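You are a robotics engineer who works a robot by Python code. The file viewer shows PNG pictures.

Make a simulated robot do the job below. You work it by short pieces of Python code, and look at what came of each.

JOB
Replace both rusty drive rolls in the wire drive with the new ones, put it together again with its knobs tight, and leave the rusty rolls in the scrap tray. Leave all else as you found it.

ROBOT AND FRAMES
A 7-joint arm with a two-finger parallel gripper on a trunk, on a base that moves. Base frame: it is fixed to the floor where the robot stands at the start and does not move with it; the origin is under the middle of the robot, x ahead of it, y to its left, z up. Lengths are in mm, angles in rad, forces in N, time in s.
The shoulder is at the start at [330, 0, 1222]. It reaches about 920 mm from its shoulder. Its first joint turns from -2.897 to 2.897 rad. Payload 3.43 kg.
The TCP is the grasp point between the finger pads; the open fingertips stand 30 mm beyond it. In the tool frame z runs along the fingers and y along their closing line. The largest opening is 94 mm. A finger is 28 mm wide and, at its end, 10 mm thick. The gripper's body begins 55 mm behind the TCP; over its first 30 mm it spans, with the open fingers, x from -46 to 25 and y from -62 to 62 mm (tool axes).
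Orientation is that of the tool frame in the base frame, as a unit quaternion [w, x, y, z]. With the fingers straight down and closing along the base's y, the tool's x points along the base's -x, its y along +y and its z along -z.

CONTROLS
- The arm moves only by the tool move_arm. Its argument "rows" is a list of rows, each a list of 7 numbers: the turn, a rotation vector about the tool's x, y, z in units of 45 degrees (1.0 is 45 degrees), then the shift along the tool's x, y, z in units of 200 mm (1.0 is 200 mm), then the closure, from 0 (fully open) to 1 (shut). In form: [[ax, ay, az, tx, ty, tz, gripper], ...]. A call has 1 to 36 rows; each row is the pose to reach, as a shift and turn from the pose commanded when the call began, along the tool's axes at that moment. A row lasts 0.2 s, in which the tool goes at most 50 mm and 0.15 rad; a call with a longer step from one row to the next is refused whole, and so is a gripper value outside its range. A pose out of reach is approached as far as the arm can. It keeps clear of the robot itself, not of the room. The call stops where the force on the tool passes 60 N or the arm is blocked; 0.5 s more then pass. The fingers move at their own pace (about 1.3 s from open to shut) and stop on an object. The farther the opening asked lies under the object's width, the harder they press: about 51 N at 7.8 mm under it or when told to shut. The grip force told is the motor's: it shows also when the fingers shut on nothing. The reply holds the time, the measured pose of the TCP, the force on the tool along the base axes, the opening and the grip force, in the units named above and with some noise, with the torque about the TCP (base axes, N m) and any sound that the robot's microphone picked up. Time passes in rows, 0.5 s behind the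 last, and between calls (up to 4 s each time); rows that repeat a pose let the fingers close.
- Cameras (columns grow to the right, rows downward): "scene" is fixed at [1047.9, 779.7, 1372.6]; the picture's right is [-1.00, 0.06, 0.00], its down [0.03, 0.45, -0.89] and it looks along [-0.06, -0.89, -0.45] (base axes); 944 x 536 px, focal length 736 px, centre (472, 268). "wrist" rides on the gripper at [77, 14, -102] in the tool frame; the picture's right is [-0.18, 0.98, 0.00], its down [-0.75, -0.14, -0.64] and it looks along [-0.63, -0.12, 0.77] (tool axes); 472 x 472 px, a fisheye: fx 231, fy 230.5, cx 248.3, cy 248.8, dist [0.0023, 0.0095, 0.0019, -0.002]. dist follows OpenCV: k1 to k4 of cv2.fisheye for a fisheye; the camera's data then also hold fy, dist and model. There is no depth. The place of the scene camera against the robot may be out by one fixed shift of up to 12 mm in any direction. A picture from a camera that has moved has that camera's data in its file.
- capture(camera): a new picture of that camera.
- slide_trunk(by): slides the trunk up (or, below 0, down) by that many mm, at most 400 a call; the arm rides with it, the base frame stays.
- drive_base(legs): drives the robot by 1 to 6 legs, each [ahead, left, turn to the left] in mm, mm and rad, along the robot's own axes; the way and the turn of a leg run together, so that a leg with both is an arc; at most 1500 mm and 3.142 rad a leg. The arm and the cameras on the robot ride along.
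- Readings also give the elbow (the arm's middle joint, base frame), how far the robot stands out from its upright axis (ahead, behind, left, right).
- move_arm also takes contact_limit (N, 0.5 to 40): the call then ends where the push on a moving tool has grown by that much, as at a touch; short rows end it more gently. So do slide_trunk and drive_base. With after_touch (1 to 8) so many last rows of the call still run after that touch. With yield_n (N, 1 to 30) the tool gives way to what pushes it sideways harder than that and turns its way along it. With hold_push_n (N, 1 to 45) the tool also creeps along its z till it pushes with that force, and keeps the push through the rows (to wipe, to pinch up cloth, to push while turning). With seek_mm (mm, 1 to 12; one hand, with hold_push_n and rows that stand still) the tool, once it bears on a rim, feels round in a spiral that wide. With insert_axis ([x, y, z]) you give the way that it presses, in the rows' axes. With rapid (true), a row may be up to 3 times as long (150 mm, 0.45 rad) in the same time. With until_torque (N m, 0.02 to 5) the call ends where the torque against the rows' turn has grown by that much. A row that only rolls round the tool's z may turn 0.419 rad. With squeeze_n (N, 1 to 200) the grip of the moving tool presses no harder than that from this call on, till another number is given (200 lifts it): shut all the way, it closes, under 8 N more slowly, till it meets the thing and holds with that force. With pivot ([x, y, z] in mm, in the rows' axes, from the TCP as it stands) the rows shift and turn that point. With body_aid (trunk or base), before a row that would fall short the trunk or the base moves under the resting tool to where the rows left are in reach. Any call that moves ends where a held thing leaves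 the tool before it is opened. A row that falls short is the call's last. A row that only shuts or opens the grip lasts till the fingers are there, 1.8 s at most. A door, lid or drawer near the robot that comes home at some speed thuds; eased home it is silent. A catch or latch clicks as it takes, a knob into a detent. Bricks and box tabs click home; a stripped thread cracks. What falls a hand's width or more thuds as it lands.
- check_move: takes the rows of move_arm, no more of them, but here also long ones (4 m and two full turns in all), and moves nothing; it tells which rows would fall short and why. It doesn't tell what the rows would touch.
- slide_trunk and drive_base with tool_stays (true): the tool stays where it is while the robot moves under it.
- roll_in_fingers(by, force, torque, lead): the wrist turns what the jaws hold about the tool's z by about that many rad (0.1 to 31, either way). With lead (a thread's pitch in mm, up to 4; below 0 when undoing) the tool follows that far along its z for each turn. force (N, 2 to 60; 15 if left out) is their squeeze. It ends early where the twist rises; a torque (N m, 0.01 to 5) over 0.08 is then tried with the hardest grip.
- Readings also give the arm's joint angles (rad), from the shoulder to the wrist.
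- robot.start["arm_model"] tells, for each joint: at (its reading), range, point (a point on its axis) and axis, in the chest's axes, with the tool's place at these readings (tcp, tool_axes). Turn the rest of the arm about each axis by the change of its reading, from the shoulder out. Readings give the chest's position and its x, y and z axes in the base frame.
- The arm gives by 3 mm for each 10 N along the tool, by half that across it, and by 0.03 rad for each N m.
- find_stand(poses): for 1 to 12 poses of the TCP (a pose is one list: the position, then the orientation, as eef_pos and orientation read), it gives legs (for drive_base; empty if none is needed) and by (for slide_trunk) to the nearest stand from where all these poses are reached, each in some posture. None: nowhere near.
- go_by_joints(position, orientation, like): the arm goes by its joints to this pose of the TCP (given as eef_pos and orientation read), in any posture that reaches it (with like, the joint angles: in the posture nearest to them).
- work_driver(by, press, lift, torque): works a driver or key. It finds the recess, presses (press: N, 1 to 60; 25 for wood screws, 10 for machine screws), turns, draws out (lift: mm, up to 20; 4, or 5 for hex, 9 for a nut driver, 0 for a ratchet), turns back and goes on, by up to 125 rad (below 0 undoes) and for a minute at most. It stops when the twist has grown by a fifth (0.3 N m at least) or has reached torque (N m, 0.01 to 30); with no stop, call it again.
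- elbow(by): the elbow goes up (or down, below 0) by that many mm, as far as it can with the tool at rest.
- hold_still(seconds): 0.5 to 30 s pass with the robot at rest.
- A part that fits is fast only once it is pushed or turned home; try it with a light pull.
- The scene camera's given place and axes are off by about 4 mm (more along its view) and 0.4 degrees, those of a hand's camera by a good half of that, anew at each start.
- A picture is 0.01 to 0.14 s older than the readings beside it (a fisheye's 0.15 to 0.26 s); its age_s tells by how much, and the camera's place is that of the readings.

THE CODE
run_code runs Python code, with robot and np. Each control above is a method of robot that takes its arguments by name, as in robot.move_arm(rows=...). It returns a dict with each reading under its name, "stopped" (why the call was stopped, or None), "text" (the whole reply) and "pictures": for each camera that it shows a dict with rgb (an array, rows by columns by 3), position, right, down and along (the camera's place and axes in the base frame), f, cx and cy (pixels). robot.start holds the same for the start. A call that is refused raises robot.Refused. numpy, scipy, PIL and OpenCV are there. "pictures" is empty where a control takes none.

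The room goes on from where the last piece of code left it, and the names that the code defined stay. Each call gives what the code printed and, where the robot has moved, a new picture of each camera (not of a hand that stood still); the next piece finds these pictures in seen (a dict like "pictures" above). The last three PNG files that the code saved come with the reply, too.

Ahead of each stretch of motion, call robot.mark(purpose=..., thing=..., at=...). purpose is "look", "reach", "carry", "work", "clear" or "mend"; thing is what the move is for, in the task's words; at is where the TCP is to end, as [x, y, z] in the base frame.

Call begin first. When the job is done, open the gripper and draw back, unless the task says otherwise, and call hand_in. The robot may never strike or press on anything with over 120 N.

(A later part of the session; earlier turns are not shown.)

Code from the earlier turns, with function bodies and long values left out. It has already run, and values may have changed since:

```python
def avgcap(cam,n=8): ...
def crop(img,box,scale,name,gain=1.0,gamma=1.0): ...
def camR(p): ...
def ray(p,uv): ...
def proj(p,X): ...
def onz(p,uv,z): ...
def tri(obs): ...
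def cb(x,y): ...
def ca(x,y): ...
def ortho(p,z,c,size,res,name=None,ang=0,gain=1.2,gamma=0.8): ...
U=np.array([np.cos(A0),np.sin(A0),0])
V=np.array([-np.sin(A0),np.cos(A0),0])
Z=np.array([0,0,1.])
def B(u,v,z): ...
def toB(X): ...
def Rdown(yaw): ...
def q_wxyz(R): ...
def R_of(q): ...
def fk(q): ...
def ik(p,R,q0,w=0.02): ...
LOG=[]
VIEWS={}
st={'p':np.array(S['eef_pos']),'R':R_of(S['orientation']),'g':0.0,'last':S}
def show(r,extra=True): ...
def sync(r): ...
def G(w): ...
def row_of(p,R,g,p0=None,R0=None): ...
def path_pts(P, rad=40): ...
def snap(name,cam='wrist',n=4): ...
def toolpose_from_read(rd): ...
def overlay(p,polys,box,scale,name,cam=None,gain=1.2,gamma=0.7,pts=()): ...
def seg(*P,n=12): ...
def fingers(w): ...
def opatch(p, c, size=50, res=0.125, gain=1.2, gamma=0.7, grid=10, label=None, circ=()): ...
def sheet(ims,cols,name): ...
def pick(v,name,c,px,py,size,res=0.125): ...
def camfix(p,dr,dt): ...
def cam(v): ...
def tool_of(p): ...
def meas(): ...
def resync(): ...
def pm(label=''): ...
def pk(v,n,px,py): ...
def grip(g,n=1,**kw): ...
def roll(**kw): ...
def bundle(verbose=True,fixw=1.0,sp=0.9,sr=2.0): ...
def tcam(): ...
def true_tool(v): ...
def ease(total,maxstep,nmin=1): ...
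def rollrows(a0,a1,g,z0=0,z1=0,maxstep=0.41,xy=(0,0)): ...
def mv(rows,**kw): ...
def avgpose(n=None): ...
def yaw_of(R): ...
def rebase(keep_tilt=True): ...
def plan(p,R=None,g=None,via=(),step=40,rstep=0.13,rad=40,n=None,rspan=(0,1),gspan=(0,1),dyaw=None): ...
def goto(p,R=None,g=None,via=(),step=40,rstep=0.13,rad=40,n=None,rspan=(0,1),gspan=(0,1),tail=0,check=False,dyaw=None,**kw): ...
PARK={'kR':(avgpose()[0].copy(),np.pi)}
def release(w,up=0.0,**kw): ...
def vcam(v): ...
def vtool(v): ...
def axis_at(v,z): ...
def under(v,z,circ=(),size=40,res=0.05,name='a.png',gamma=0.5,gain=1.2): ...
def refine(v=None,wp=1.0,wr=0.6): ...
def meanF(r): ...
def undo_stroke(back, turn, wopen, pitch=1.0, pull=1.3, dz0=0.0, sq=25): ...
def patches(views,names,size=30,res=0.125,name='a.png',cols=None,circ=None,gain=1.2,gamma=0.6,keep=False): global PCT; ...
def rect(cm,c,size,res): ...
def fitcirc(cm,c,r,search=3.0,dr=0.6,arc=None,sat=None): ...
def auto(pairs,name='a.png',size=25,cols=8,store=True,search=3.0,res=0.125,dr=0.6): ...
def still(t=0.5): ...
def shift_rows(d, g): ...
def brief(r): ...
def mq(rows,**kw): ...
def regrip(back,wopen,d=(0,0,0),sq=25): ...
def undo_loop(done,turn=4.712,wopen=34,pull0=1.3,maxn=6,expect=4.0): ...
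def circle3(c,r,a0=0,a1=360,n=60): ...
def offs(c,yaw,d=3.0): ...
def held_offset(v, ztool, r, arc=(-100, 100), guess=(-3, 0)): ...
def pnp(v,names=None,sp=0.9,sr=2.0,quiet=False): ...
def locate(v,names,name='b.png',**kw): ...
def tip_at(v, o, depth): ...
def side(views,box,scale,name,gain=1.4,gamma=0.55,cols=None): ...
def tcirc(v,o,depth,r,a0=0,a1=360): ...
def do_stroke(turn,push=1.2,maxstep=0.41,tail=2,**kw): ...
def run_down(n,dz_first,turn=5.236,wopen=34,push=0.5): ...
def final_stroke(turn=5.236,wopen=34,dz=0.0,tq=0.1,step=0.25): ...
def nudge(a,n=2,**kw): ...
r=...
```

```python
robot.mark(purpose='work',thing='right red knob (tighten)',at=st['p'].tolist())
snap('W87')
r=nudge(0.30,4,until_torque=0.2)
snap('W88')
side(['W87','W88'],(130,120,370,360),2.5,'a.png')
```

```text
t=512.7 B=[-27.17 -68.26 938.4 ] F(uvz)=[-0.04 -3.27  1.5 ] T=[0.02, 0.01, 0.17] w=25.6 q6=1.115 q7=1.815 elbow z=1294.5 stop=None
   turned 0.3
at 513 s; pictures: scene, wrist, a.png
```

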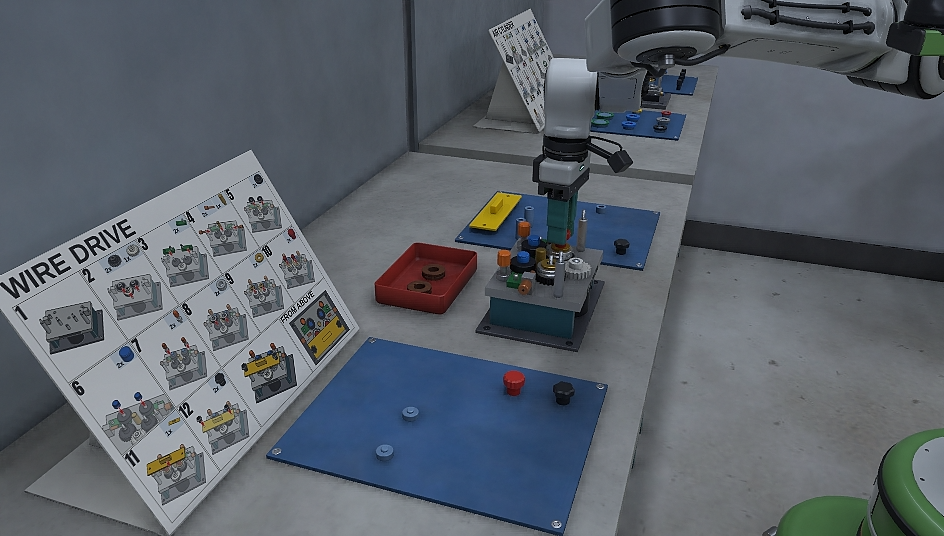

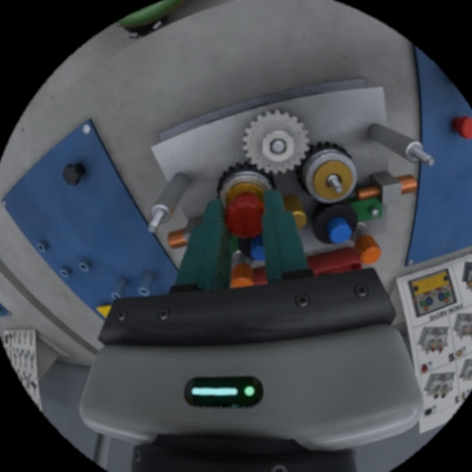

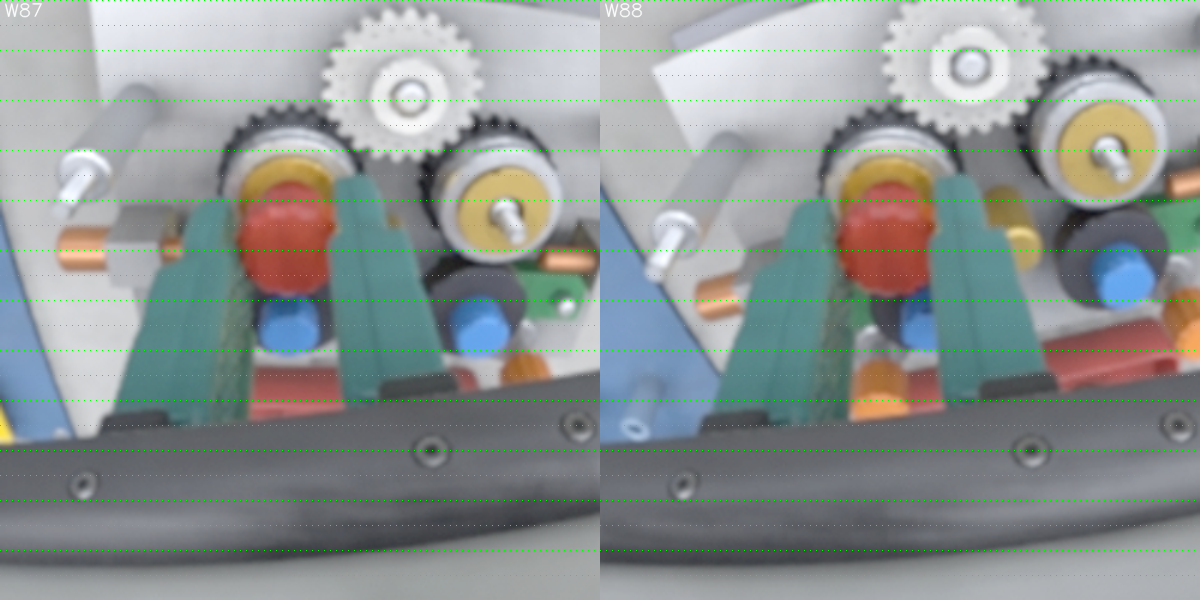

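```python
ims=[]
for v in ['W87','W88']:
    ims.append(opatch(vcam(v),(-52,-35.7,887.8),70,0.12,1.2,0.7,grid=10,label=v))
sheet(ims,2,'a.png')
side(['W87','W88'],(215,180,275,245),9,'b.png',gain=1.6)
for l in LOG[-8:]: print(l['clock'],l['torque'],l['joint angles'][6],l['stopped'])
```

```text
491.7 [0.0, -0.15, -0.01] 2.594 None
496.7 [0.0, 0.08, -0.02] -2.587 None
500.4 [-0.01, -0.04, 0.0] 2.588 None
505.4 [0.1, -0.01, 0.0] -2.592 None
509.6 [0.0, 0.01, -0.06] 1.347 stopped in row 18: the torque grew by the amount asked; the commanded pose is now the measured one
510.5 [-0.04, -0.01, 0.1] 1.419 None
511.4 [0.0, -0.03, 0.13] 1.518 None
512.7 [0.02, 0.01, 0.17] 1.815 None
at 513 s; pictures: a.png, b.png
```

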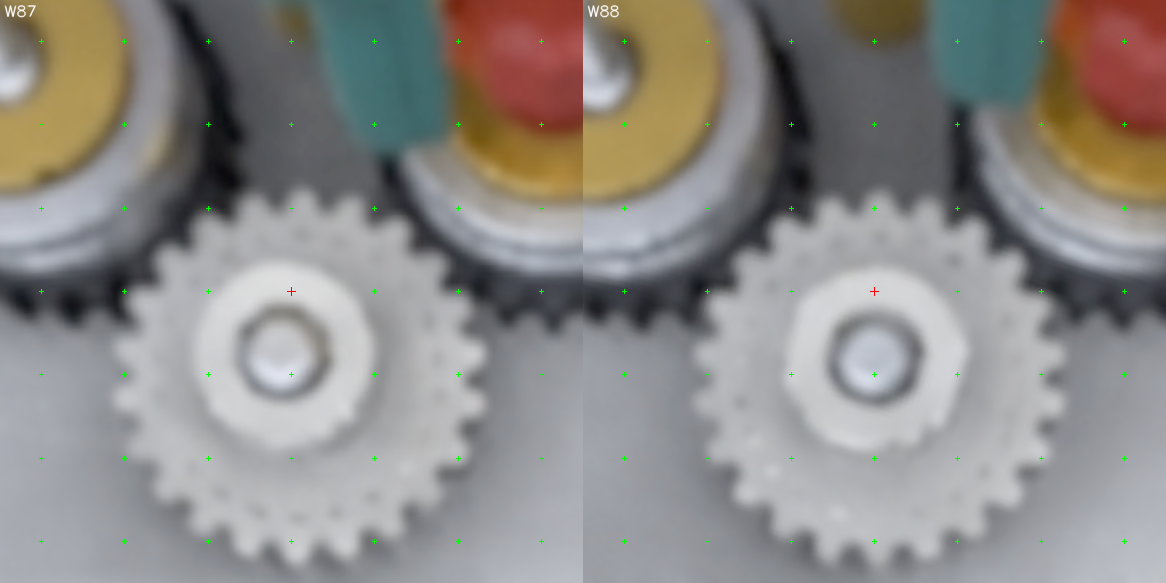

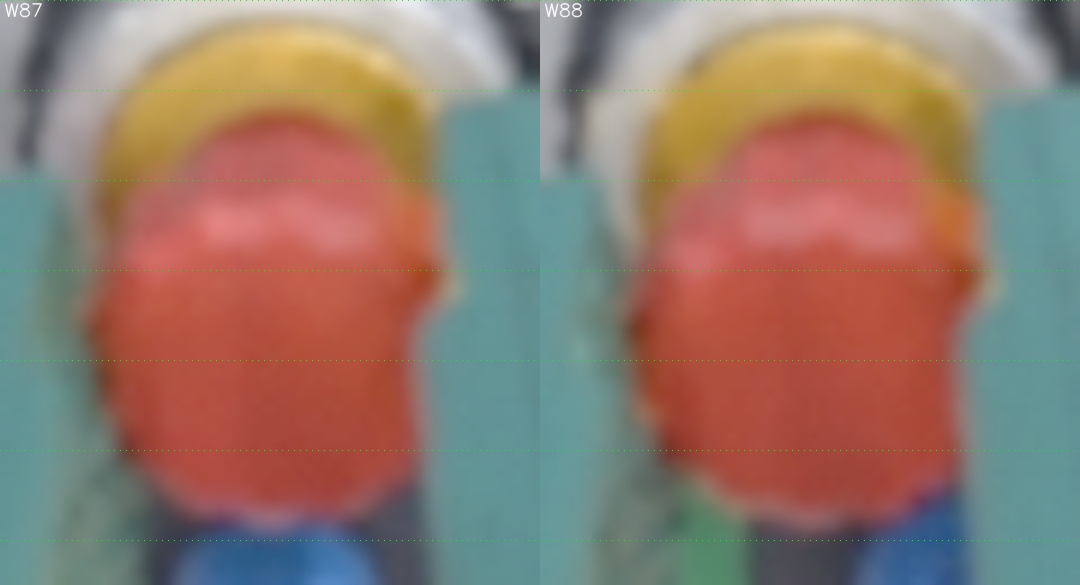

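```python
r=robot.hold_still(seconds=0.5); st['last']=r; print(r['text'])
for l in LOG:
    if abs(l['torque'][2])>0.055: print(l['clock'],l['torque'],l['joint angles'][6],l['gripper_width'],l['finger_force'],toB(l['eef_pos']),str(l['stopped'])[:40])
```

```text
clock: 513.2
eef_pos: [848.6, -232.5, 938.4]
orientation: [0.0, 0.254, 0.967, 0.0]
ft_force: [-1.7, -4.8, 0.1]
mean force: [-1.94, -3.22, 0.45]
torque: [0.03, 0.03, 0.1]
gripper_width: 25.6
finger_force: 39.2
joint angles: [-0.48, 1.777, 2.004, 2.325, 1.719, 1.115, 1.819]
elbow: [826.0, 76.1, 1294.5]
trunk travel left (down, up): [-427.0, 183.0]
robot x, y, heading: [155.5, -59.9, 0.002]
stands out: [741.0, 450.0, 339.0, 335.0]
chest position: [486.5, -60.7, 1232.1]
chest axes: [[1.0, -0.0018, -0.0002], [0.0018, 1.0, 0.0001], [0.0002, -0.0001, 1.0]]
240.1 [0.07, -0.1, -0.06] 2.218 25.6 40.0 [-28.33 -67.56 937.5 ] None
240.8 [0.06, 0.01, -0.1] 2.171 25.6 39.1 [-28.33 -67.56 937.6 ] None
241.6 [0.06, -0.01, -0.06] 2.035 25.6 39.2 [-28.43 -67.6  937.6 ] None
509.6 [0.0, 0.01, -0.06] 1.347 25.6 39.1 [-27.23 -67.86 938.4 ] stopped in row 18: the torque grew by th
510.5 [-0.04, -0.01, 0.1] 1.419 25.6 39.1 [-27.23 -67.86 938.4 ] None
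511.4 [0.0, -0.03, 0.13] 1.518 25.6 39.9 [-27.19 -67.95 938.4 ] None
512.7 [0.02, 0.01, 0.17] 1.815 25.6 40.2 [-27.17 -68.26 938.4 ] None
at 513 s; pictures: scene, wrist
```

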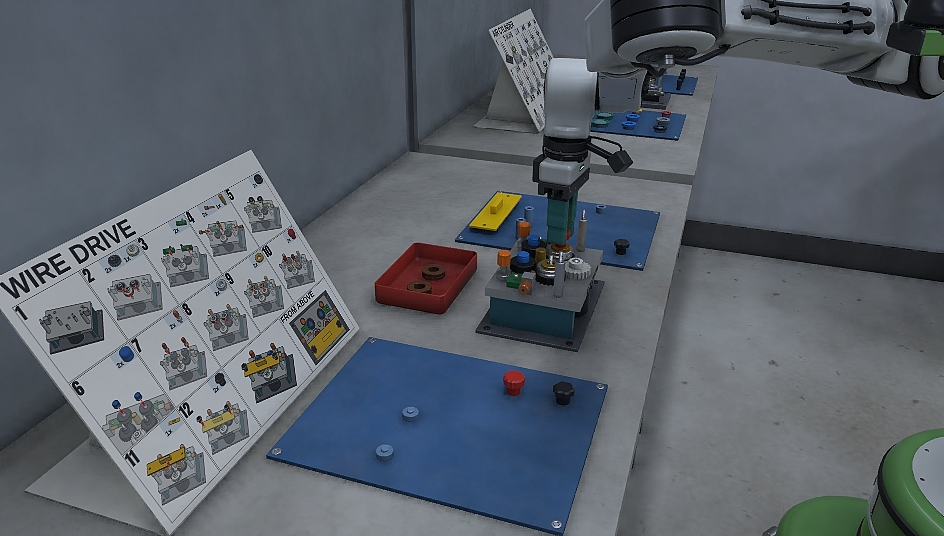

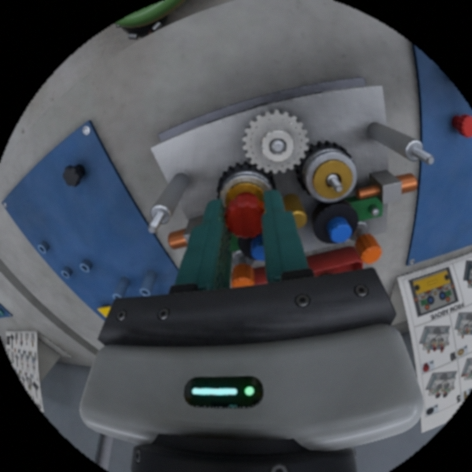

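```python
snap('W89')
print([(k,VIEWS[k]['read']['clock']) for k in VIEWS if k.startswith('W') and int(k[1:].rstrip('ab'))>=76])
ims=[]
for v in ['W80','W83','W84','W85','W86','W87','W88','W89']:
    ims.append(opatch(vcam(v),(-52,-50,886),72,0.2,1.3,0.6,grid=10,label=v))
sheet(ims,4,'a.png')
```

```text
[('W76', 453.5), ('W77', 454.5), ('W78', 459.4), ('W79', 461.5), ('W80', 462.6), ('W81', 467.9), ('W82', 470.0), ('W83', 473.6), ('W84', 500.4), ('W85', 509.6), ('W86', 511.4), ('W87', 511.4), ('W88', 512.7), ('W89', 513.2)]
at 513 s; pictures: a.png
```

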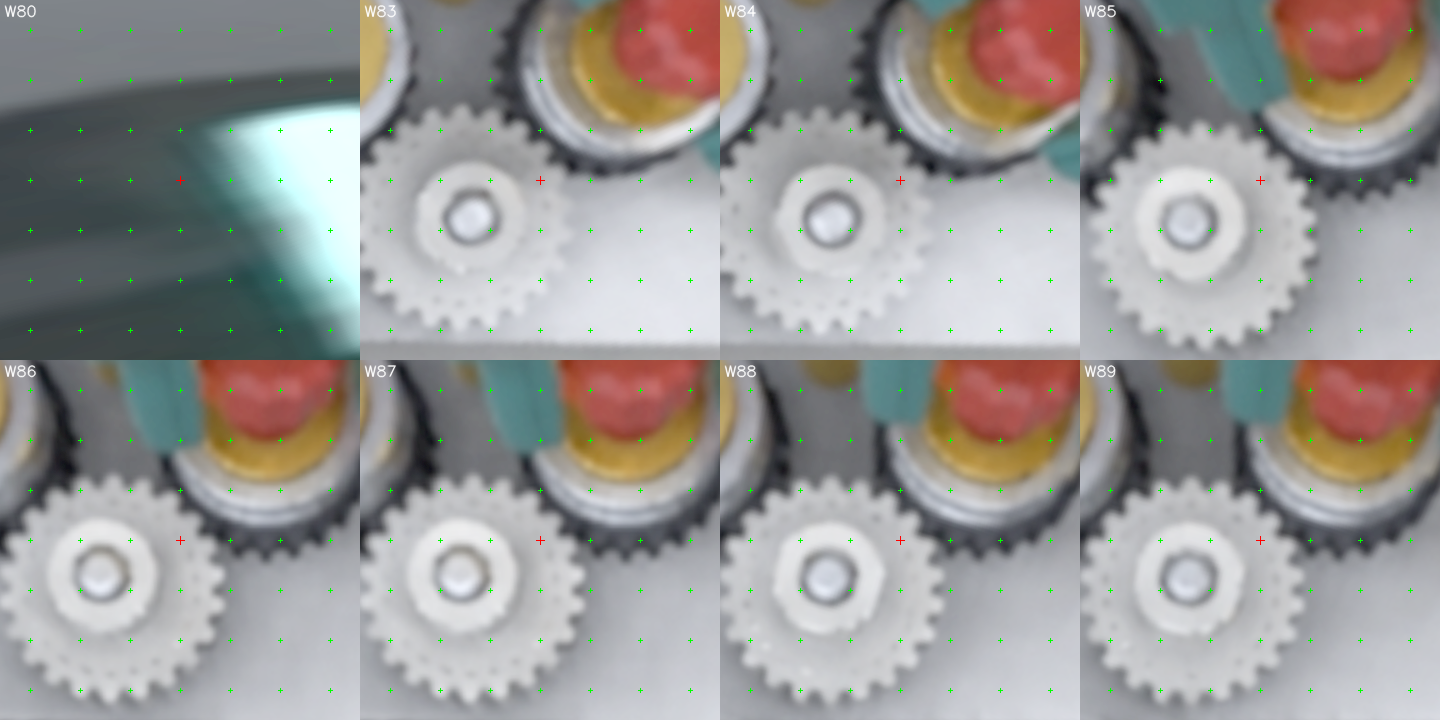

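```python
for l in LOG:
    if 236<l['clock']<262: print(l['clock'],l['torque'],l['joint angles'][6],l['gripper_width'],l['finger_force'],toB(l['eef_pos']),str(l['stopped'])[:60])
T=np.array([l['torque'] for l in LOG if l['gripper_width']>30 and abs(l['torque'][2])<0.1]); print(len(T),T.mean(0),T.std(0))
for k in range(6):
    r=robot.capture(camera='scene'); print({a:b for a,b in r.items() if a not in('pictures','text')}) if k==0 else None
    if 'torque' in r: print(r['torque'])
```

```text
237.1 [-0.02, 0.02, 0.0] 2.213 34.7 0.2 [-25.52 -69.09 977.1 ] None
238.7 [0.0, 0.0, 0.01] 2.217 34.7 0.0 [-25.37 -69.46 936.2 ] None
240.1 [0.07, -0.1, -0.06] 2.218 25.6 40.0 [-28.33 -67.56 937.5 ] None
240.8 [0.06, 0.01, -0.1] 2.171 25.6 39.1 [-28.33 -67.56 937.6 ] None
241.6 [0.06, -0.01, -0.06] 2.035 25.6 39.2 [-28.43 -67.6  937.6 ] None
244.6 [0.03, 0.0, -0.02] -2.445 25.6 40.1 [-27.11 -67.37 938.5 ] None
248.7 [0.01, -0.05, -0.03] 2.187 25.9 23.1 [-28.12 -65.73 938.6 ] None
252.0 [0.01, 0.0, -0.03] -2.456 25.9 23.3 [-29.34 -67.22 938.4 ] None
256.1 [-0.01, -0.02, 0.02] 2.189 25.9 22.3 [-29.07 -67.1  937.1 ] None
259.4 [-0.2, -0.02, -0.03] -2.456 25.9 22.6 [-26.72 -66.23 939.6 ] None
53 [-0.    0.01 -0.  ] [0.02 0.02 0.02]
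{'stopped': None, 'taken': ''}
at 513 s; pictures: none, as the robot has not moved
```

```python
F=meanF(st['last']); d=np.clip(np.array([F@U,F@V])*0.1,-0.6,0.6); s=shift_rows((d[0],d[1],0),1.0)
rows=[[0,0,0.1*(i+1)/(np.pi/4)]+s[3:] for i in range(6)]
q0=st['last']['joint angles'][6]
r=mq(rows,until_torque=0.13); brief(r); print(r['joint angles'][6]-q0); print(r['text'])
snap('W90')
side(['W89','W90'],(215,180,275,245),9,'b.png',gain=1.6)
```

```text
t=514.6 B=[-26.13 -67.39 938.5 ] F(uvz)=[-1.86 -0.99  1.9 ] T=[0.02, 0.0, -0.15] w=25.6 q6=1.101 q7=2.077 elbow z=1296.8 stop=stopped in row 4: the torque grew by the amount asked; the commanded pose is now the measured one
0.258
clock: 514.6
eef_pos: [849.9, -232.1, 938.5]
orientation: [-0.001, 0.377, 0.926, 0.001]
ft_force: [-2.1, -0.2, 1.9]
torque: [0.02, 0.0, -0.15]
gripper_width: 25.6
finger_force: 40.1
joint angles: [-0.471, 1.791, 2.014, 2.323, 1.712, 1.101, 2.077]
elbow: [825.9, 73.2, 1296.8]
joints allow a turn about the tool's z of: [0.873, -5.236]
trunk travel left (down, up): [-427.0, 183.0]
robot x, y, heading: [155.6, -59.9, 0.002]
stands out: [744.0, 450.0, 339.0, 335.0]
chest position: [486.5, -60.5, 1232.2]
chest axes: [[1.0, -0.0017, -0.0001], [0.0017, 1.0, 0.0], [0.0001, 0.0, 1.0]]
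stopped in row 4: the torque grew by the amount asked; the commanded pose is now the measured one
at 515 s; pictures: scene, wrist, b.png
```

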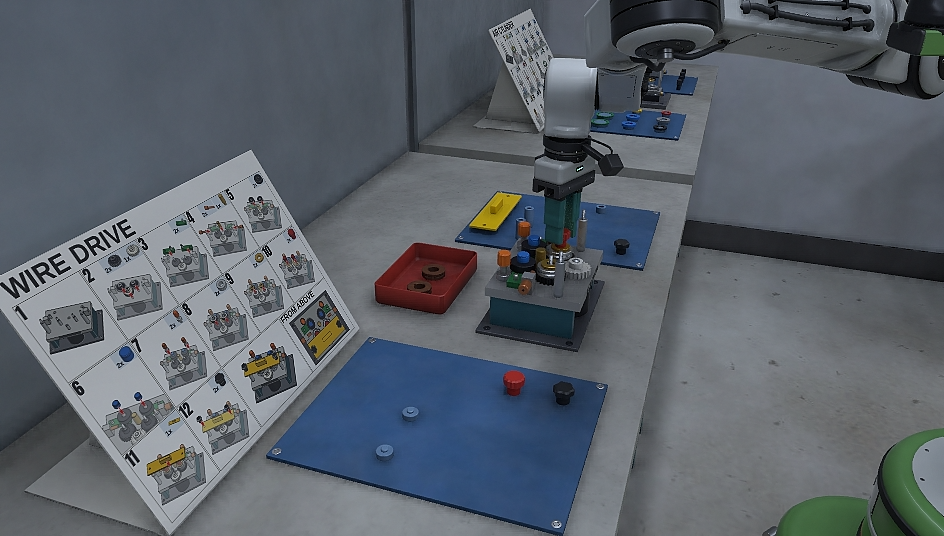

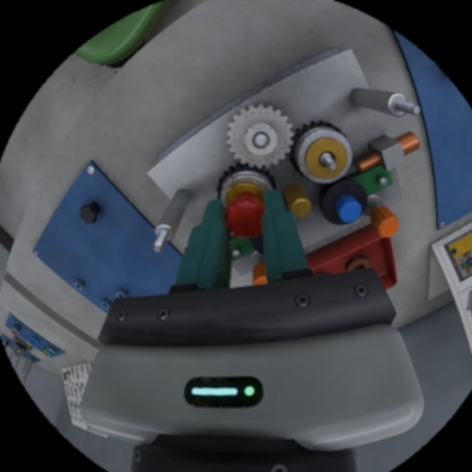

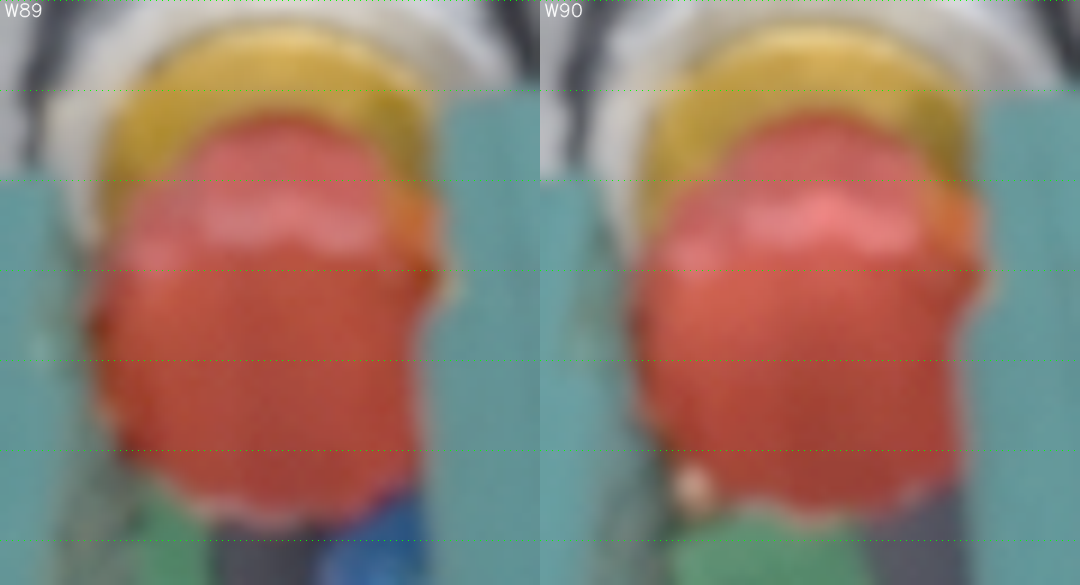

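```python
r=nudge(0.12,2)
```

```text
t=515.4 B=[-26.09 -67.49 938.5 ] F(uvz)=[-4.59 -0.94  1.4 ] T=[0.01, 0.04, 0.26] w=25.6 q6=1.096 q7=2.185 elbow z=1299.7 stop=None
   turned 0.107
at 515 s; pictures: scene, wrist
```

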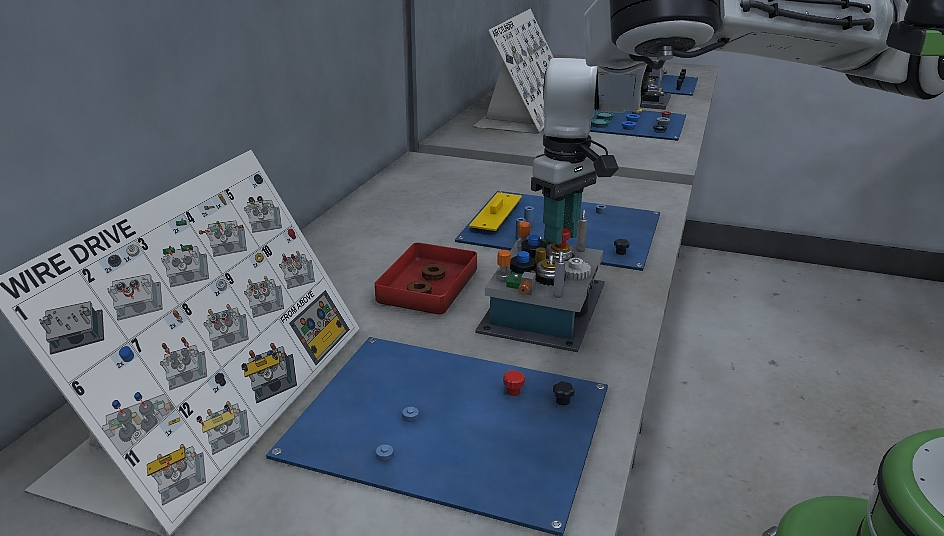

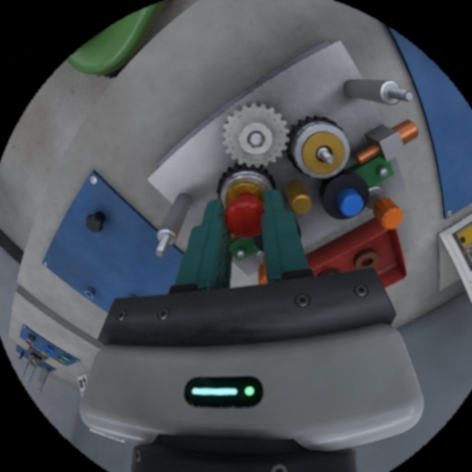

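```python
print(toB(PARK['rL'][0]), yaw_of(st['R']))
for l in LOG:
    if 455<l['clock']<485: print(l['clock'],l['torque'],l['joint angles'][6],l['gripper_width'],l['finger_force'],toB(l['eef_pos']),l['ft_force'],str(l['stopped'])[:60])
```

```text
[-34.08 203.73 852.53] -0.49753734374547864
459.4 [-0.02, 0.01, 0.02] -0.585 36.1 0.0 [ -33.86 -262.26  865.7 ] [-0.7, -0.8, -0.4] None
461.5 [-0.05, -0.02, -0.02] -0.707 36.1 0.0 [ -35.06 -264.06  845.9 ] [0.2, -0.7, -1.0] None
462.6 [0.03, 0.0, -0.02] -0.703 25.8 26.5 [ -34.07 -263.32  847.8 ] [-0.6, -0.2, 1.5] None
467.9 [0.04, 0.01, -0.04] -2.59 25.7 26.6 [-26.16 -66.54 958.5 ] [-0.4, 1.2, -0.4] None
470.0 [0.03, -0.03, -0.03] -2.592 25.7 26.9 [-27.44 -66.32 944.3 ] [3.0, -0.4, 1.4] stopped in row 8: the force on the tool changed by as much a
473.6 [-0.06, 0.1, 0.03] 2.581 25.7 26.6 [-27.99 -67.85 943.4 ] [5.1, -0.4, 3.7] None
474.5 [-0.06, -0.17, 0.0] 2.581 25.7 27.0 [-27.99 -67.85 943.4 ] [7.0, -1.4, -5.2] None
479.0 [0.01, 0.02, -0.01] -2.588 25.5 23.2 [-27.77 -67.86 940.6 ] [0.5, -2.5, 1.1] None
482.8 [-0.14, 0.03, 0.01] 2.587 25.5 23.0 [-27.45 -67.08 939.8 ] [2.8, -1.1, 1.1] None
at 515 s; pictures: none, as the robot has not moved
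```

```python
c=toB(st['p'])
robot.mark(purpose='clear',thing='right red knob',at=B(c[0],c[1],995).tolist())
release(36)
tgt=B(-34.1,203.6,866)
robot.mark(purpose='reach',thing='left red knob',at=B(-34.1,203.6,847.5).tolist())
r=goto(tgt,via=[B(c[0],c[1],1002),B(-32,120,1002),B(-34.1,203.6,930)],dyaw=2.25-yaw_of(st['R']),rspan=(0.09,0.95),rstep=0.14,rad=35,tail=3)
snap('W91')
im=under('W91',829.3,circ=(13,),size=50,res=0.07)
print(fitcirc(vcam('W91'),(-34.1,203.6,829.3),13))
```

```text
t=516.1 B=[-25.36 -67.4  936.3 ] rot=[0.003, 0.004, -0.487] F=[0.3, 0.3, 0.7] T=[-0.01, 0.01, -0.03] w=35.5 gf=0.2 stop=None
    mean force: [-1.84, 0.33, 0.4]
    joint angles: [-0.466, 1.796, 2.018, 2.318, 1.707, 1.096, 2.19]
    joints allow a turn about the tool's z of: [0.698, -5.236]
t=522.6 B=[-38.39 205.38 863.5 ] rot=[0.003, 0.002, 2.253] F=[0.4, -1.1, -0.1] T=[-0.01, -0.01, 0.01] w=35.5 gf=0.0 stop=None
    mean force: [0.04, 0.0, 0.12]
    joint angles: [-1.11, 1.211, 1.784, 2.009, 1.981, 1.541, 0.34]
    joints allow a turn about the tool's z of: [2.269, -3.665]
    err [-4.21  1.53 -1.37]
W91 axis at [-38.5  205.11 829.3 ] TCP [-38.31 205.13 864.63]
(array([-35.37, 204.82, 829.3 ]), np.float64(12.511624910082494), np.float64(2.227281982706575))
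at 523 s; pictures: scene, wrist, a.png
```

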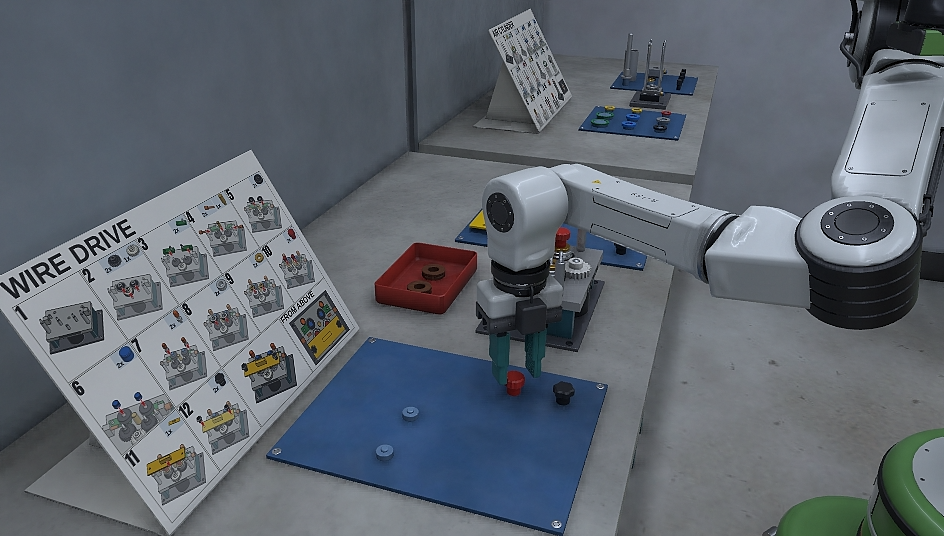

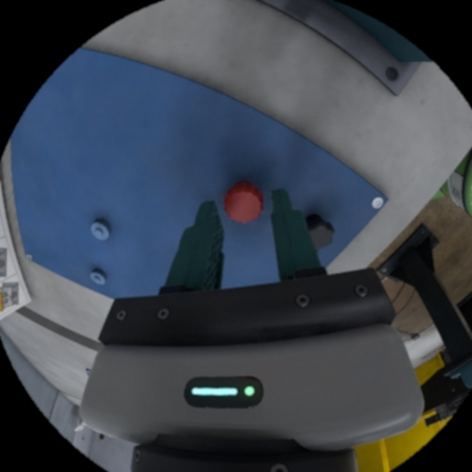

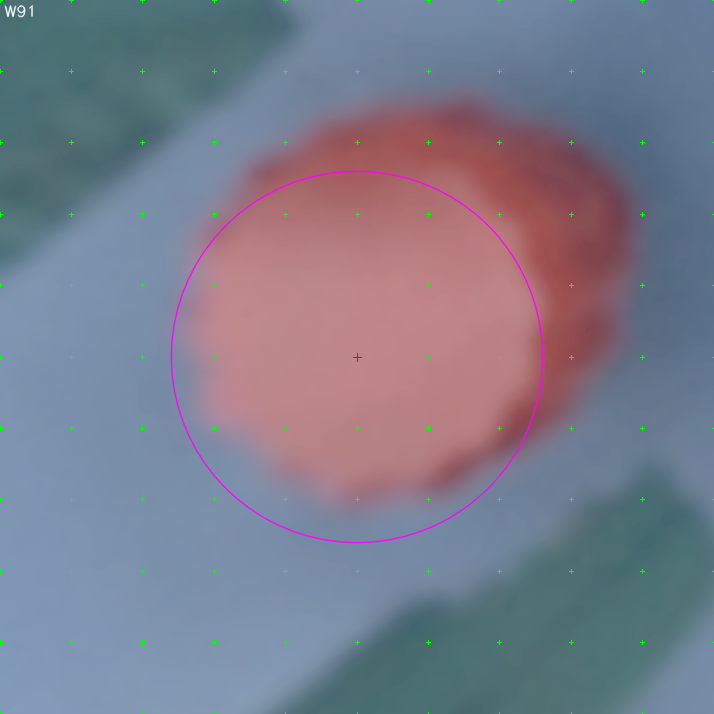

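```python
tgt=st['p']+2.0*U-0.4*V-18.0*Z
r=goto(tgt,step=10,tail=2)
snap('W92')
im=under('W92',829.3,circ=(13,),size=50,res=0.07)
print(fitcirc(vcam('W92'),(-35.7,204.6,829.3),12.6))
```

```text
t=523.5 B=[-34.38 203.81 847.  ] rot=[0.003, 0.004, 2.251] F=[-0.6, -0.1, 0.6] T=[-0.01, 0.01, 0.01] w=35.5 gf=0.0 stop=None
    mean force: [0.04, 0.28, 0.05]
    joint angles: [-1.1, 1.192, 1.812, 1.977, 2.009, 1.515, 0.347]
    joints allow a turn about the tool's z of: [2.443, -3.665]
    err [-2.89 -0.08 -0.97]
W92 axis at [-35.04 203.11 829.3 ] TCP [-34.99 203.12 847.03]
(array([-34.12, 204.21, 829.3 ]), np.float64(12.314017568372199), np.float64(2.259619188724359))
at 524 s; pictures: scene, wrist, a.png
```

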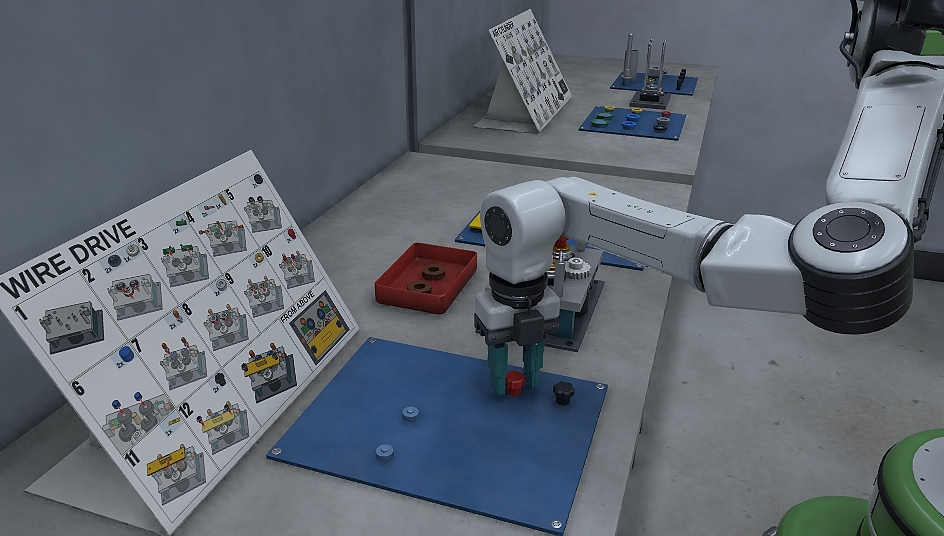

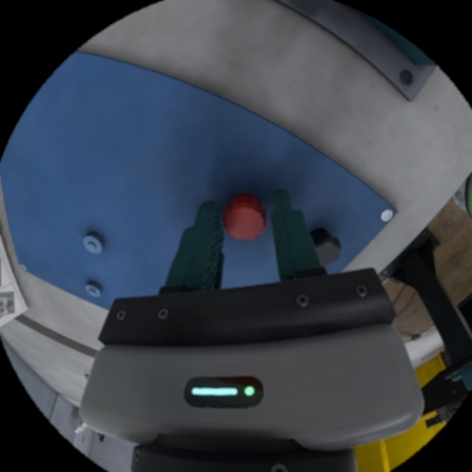

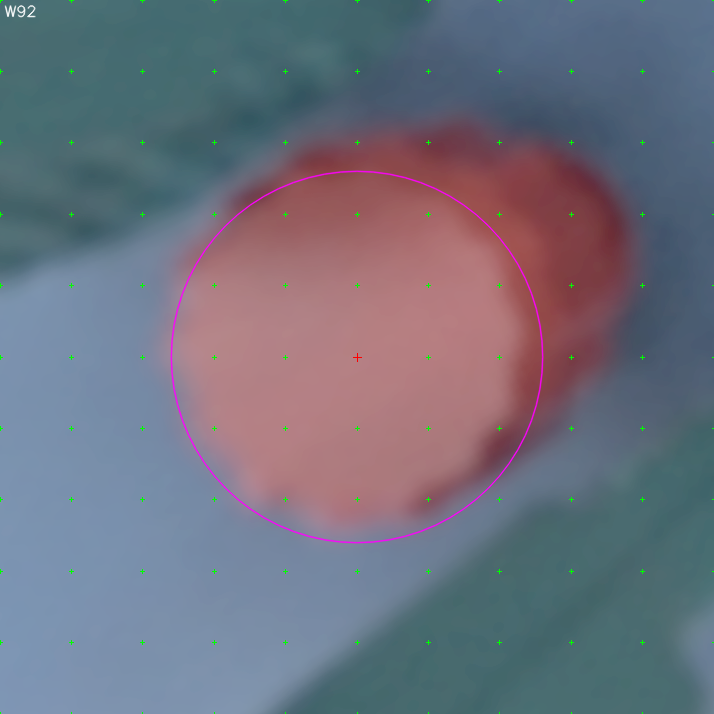

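```python
r=grip(1.0,1,squeeze_n=30)
snap('W93')
o,rr,im=held_offset('W93',18.0,12.6,arc=(-180,180),guess=(0,0)); print('held',o,rr)
assert 24<r['gripper_width']<27
refine('W93',wp=0.6,wr=0.5)
c=toB(st['p'])
tgt=B(-28.1,-3.7,959.5)
robot.mark(purpose='carry',thing='left red knob',at=B(-28.1,-3.7,944).tolist())
r=goto(tgt,via=[B(c[0],c[1],930),B(-30,130,1008),B(-28.1,-3.7,1008)],dyaw=4.55-2.25,rspan=(0.05,0.92),rstep=0.14,rad=35,tail=3)
snap('W94')
side(['W93','W94'],(190,160,300,260),5,'a.png',gain=1.6)
```

```text
t=524.7 B=[-34.55 203.96 846.8 ] rot=[0.003, 0.002, 2.253] F=[0.1, 0.4, 1.7] T=[0.03, 0.01, 0.0] w=25.7 gf=27.6 stop=None
    mean force: [0.07, 0.29, 0.49]
    joint angles: [-1.101, 1.192, 1.812, 1.977, 2.011, 1.515, 0.344]
    joints allow a turn about the tool's z of: [2.443, -3.665]
held [-0.9  -0.85] 12.062082482642227
t=529.8 B=[-27.86  -4.39 958.2 ] rot=[0.0, 0.0, -1.731] F=[0.6, 0.3, -0.5] T=[0.0, 0.01, -0.02] w=25.7 gf=27.6 stop=None
    mean force: [0.14, -0.07, -0.19]
    joint angles: [-0.745, 1.377, 1.684, 2.334, 1.789, 1.623, -2.611]
    joints allow a turn about the tool's z of: [5.585, -0.349]
    err [ 0.7  -1.07 -0.93]
at 530 s; pictures: scene, wrist, a.png
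```

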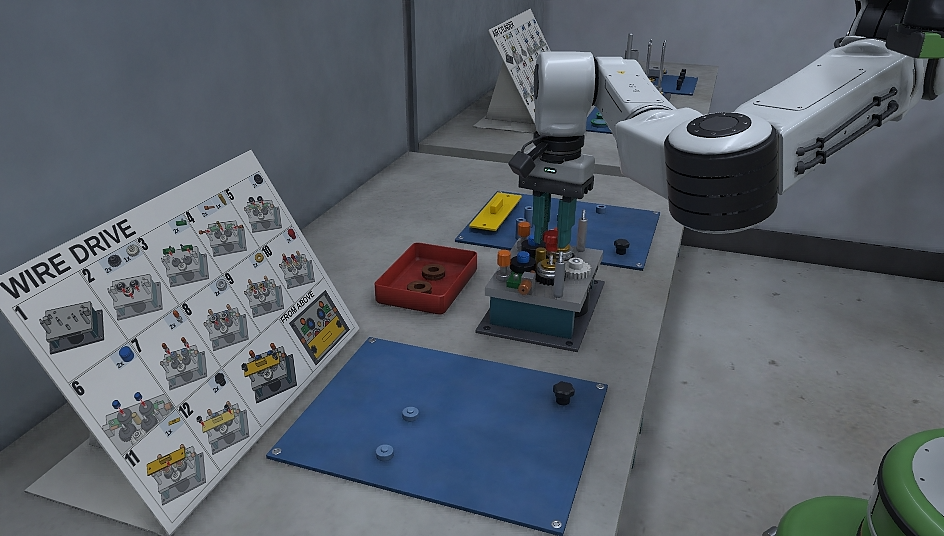

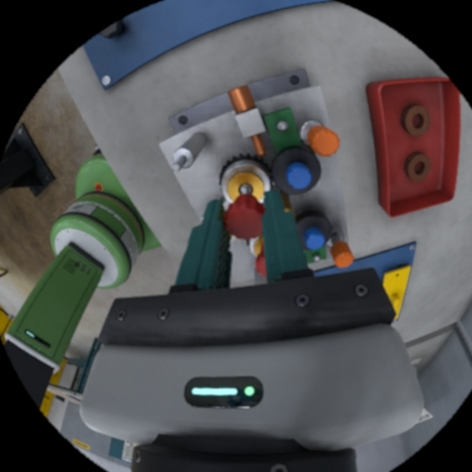

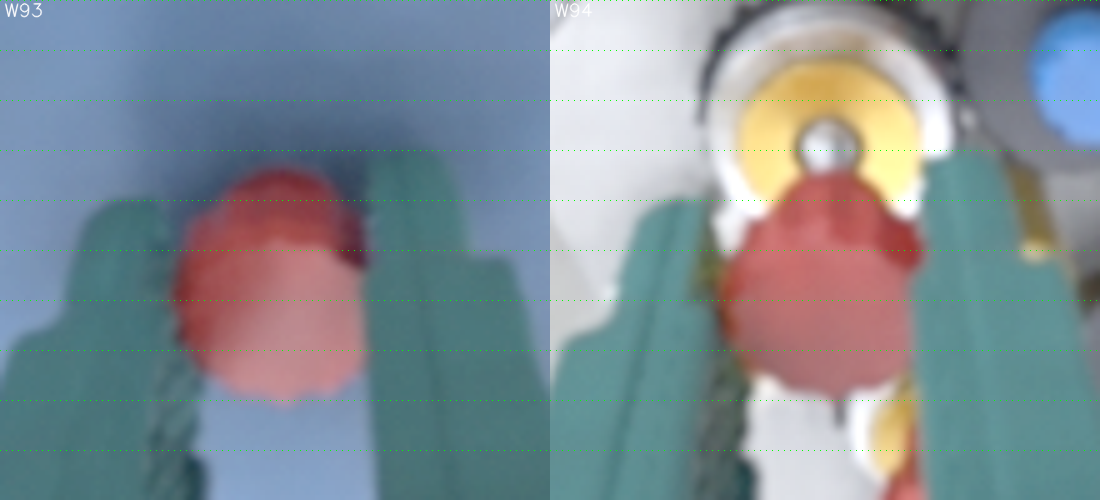

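```python
tp,R=locate('W94','blL blR orL orR n1 pL',name='b.png')
o,rr,im=held_offset('W94',18.5,12.6,arc=(-60,60),guess=(0,0)); print('held',o,rr)
o93,rr,im=held_offset('W93',17.7,12.6,arc=(-60,60),guess=(0,0)); print('held93',o93,rr)
print('tip',tip_at('W94',(-0.5,0),42.5))
cm=vcam('W94')
print('washer',fitcirc(cm,(-28.1,-3.7,894),13,arc=(-100,100)))
polys=[tcirc('W94',(-0.5,0),18.2,12.8),tcirc('W94',(-0.5,0),42.2,8),circle3(B(-28.1,-3.7,894),13),circle3(B(-28.1,-3.7,907.5),3),circle3(B(-28.1,-3.7,894),3)]
overlay(VIEWS['W94'],polys,(205,155,285,250),10,'a.png',cam=cm)
```

```text
W94 TCP [-28.11  -5.36 958.47] [0.0015, 0.0014, -1.7285] res {'blL': 0.3, 'blR': 0.4, 'orL': 0.1, 'orR': 0.4, 'n1': 0.2, 'pL': 1.3}
held [-0.75 -0.36] 11.904487583549056
held93 [-0.4 -0.3] 12.456797546108756
tip [-28.21  -5.78 915.97]
washer (array([-25.93,  -2.8 , 894.  ]), np.float64(13.19387723723398), np.float64(2.23976186340204))
at 530 s; pictures: b.png, a.png
```

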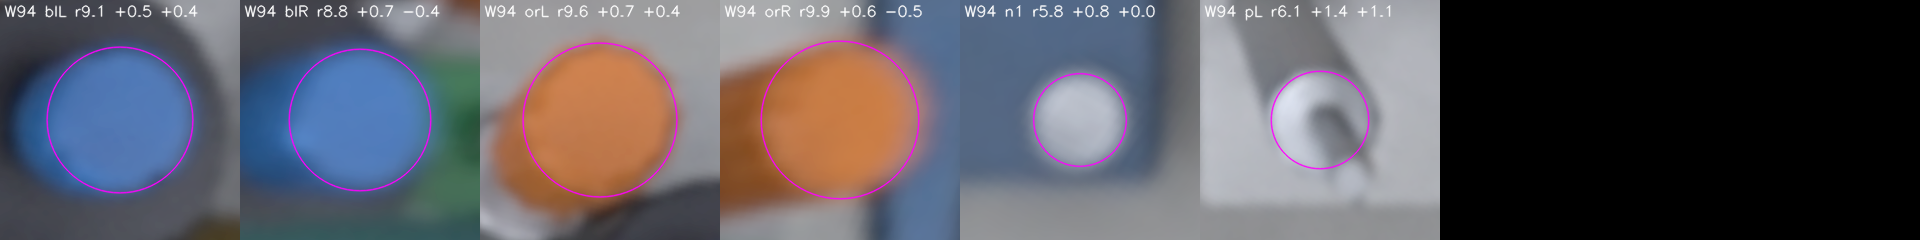

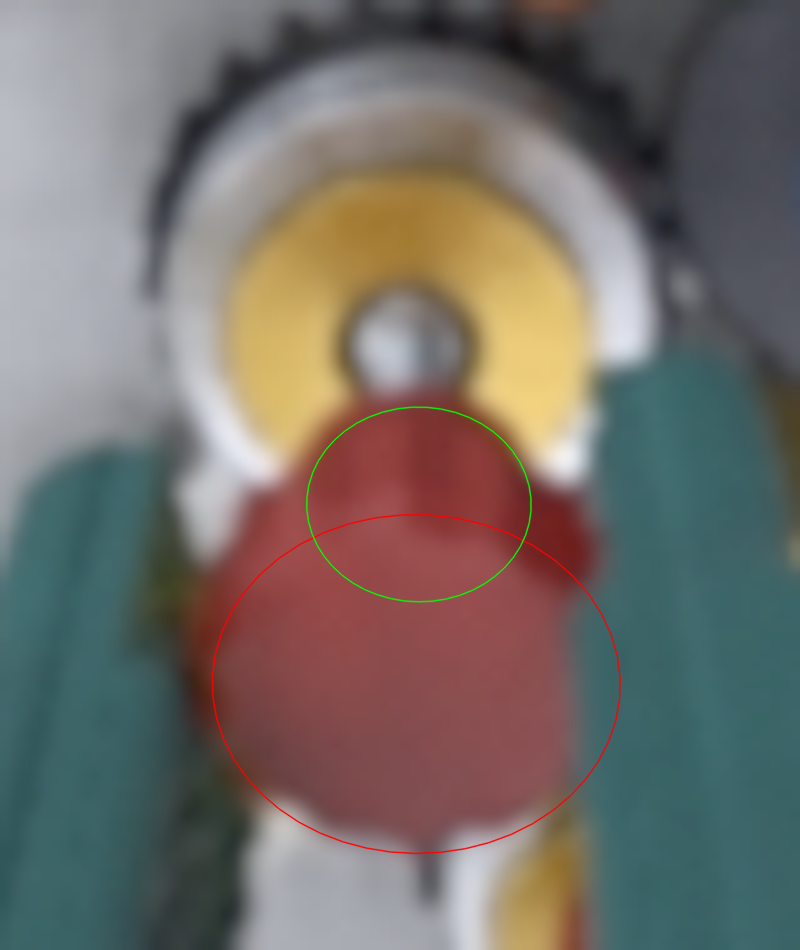

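```python
cm=vcam('W94')
print('washer',fitcirc(cm,(-28.1,-3.7,894),13,arc=(-20,180)))
print('hole',fitcirc(cm,(-28.1,-3.7,894),4.2,arc=(-20,180),search=1.5))
o=(-0.2,-0.6)
polys=[tcirc('W94',o,18.7,12.6),tcirc('W94',o,42.7,8),circle3((-28.1,-3.7,894),13),circle3((-28.1,-3.7,907.5),3),circle3((-28.1,-3.7,894),4)]
overlay(VIEWS['W94'],polys,(205,155,285,250),10,'a.png',cam=cm)
print('tip',tip_at('W94',o,42.7))
```

```text
washer (array([-28.69,  -2.63, 894.  ]), np.float64(14.116211009769646), np.float64(2.1637400758991574))
hole (array([-28.5 ,  -3.29, 894.  ]), np.float64(4.134637575361294), np.float64(2.9866405319029283))
tip [-28.75  -5.39 915.77]
at 530 s; pictures: a.png
```

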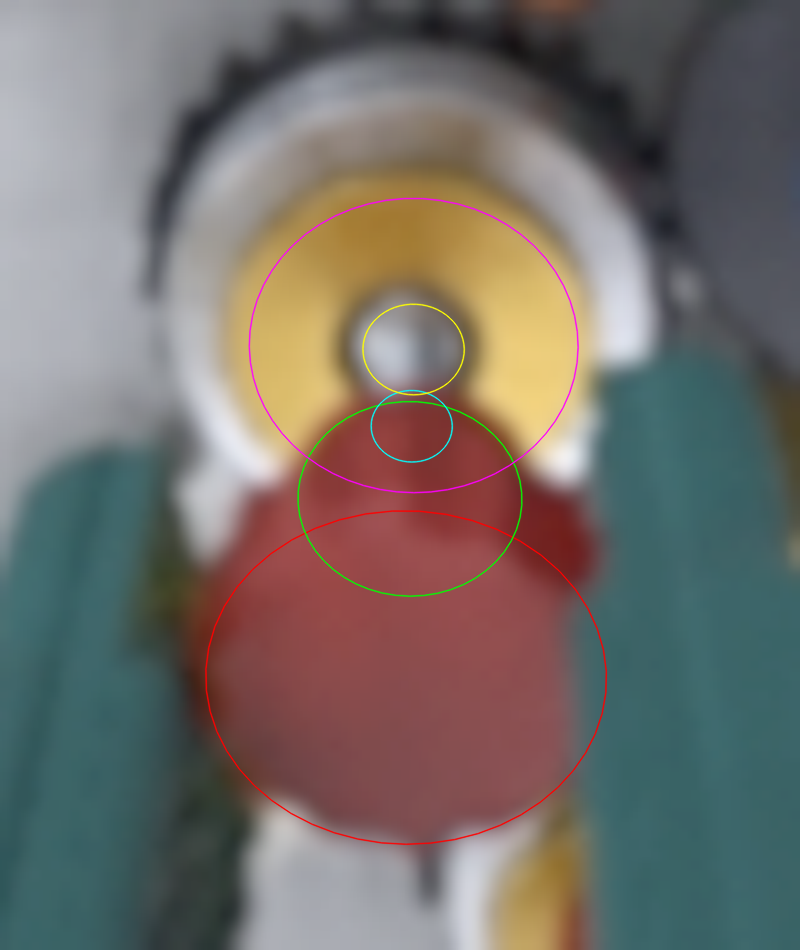

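```python
p0=st['p'].copy()
tgt=p0+0.2*U+1.5*V-21.5*Z
r=goto(tgt,via=[p0+0.2*U+1.5*V-4*Z],rad=2,step=3,contact_limit=3.5)
snap('W95')
side(['W94','W95'],(190,160,300,260),5,'a.png',gain=1.4)
```

```text
t=531.7 B=[-28.2   -0.73 948.6 ] rot=[-0.003, -0.002, -1.731] F=[0.3, -1.5, 0.7] T=[-0.04, 0.01, 0.02] w=25.7 gf=27.0 stop=stopped in row 7: the force on the tool changed by as much as was asked; the commanded pose now lies on the row's line, as far along as the tool got
    joint angles: [-0.752, 1.363, 1.71, 2.328, 1.817, 1.611, -2.601]
    joints allow a turn about the tool's z of: [5.585, -0.524]
    stopped in row 7: the force on the tool changed by as much as was asked; the commanded pose now lies on the row's line, as far along as the tool got
    err [-0.47 -0.37 10.5 ]
at 532 s; pictures: scene, wrist, a.png
```

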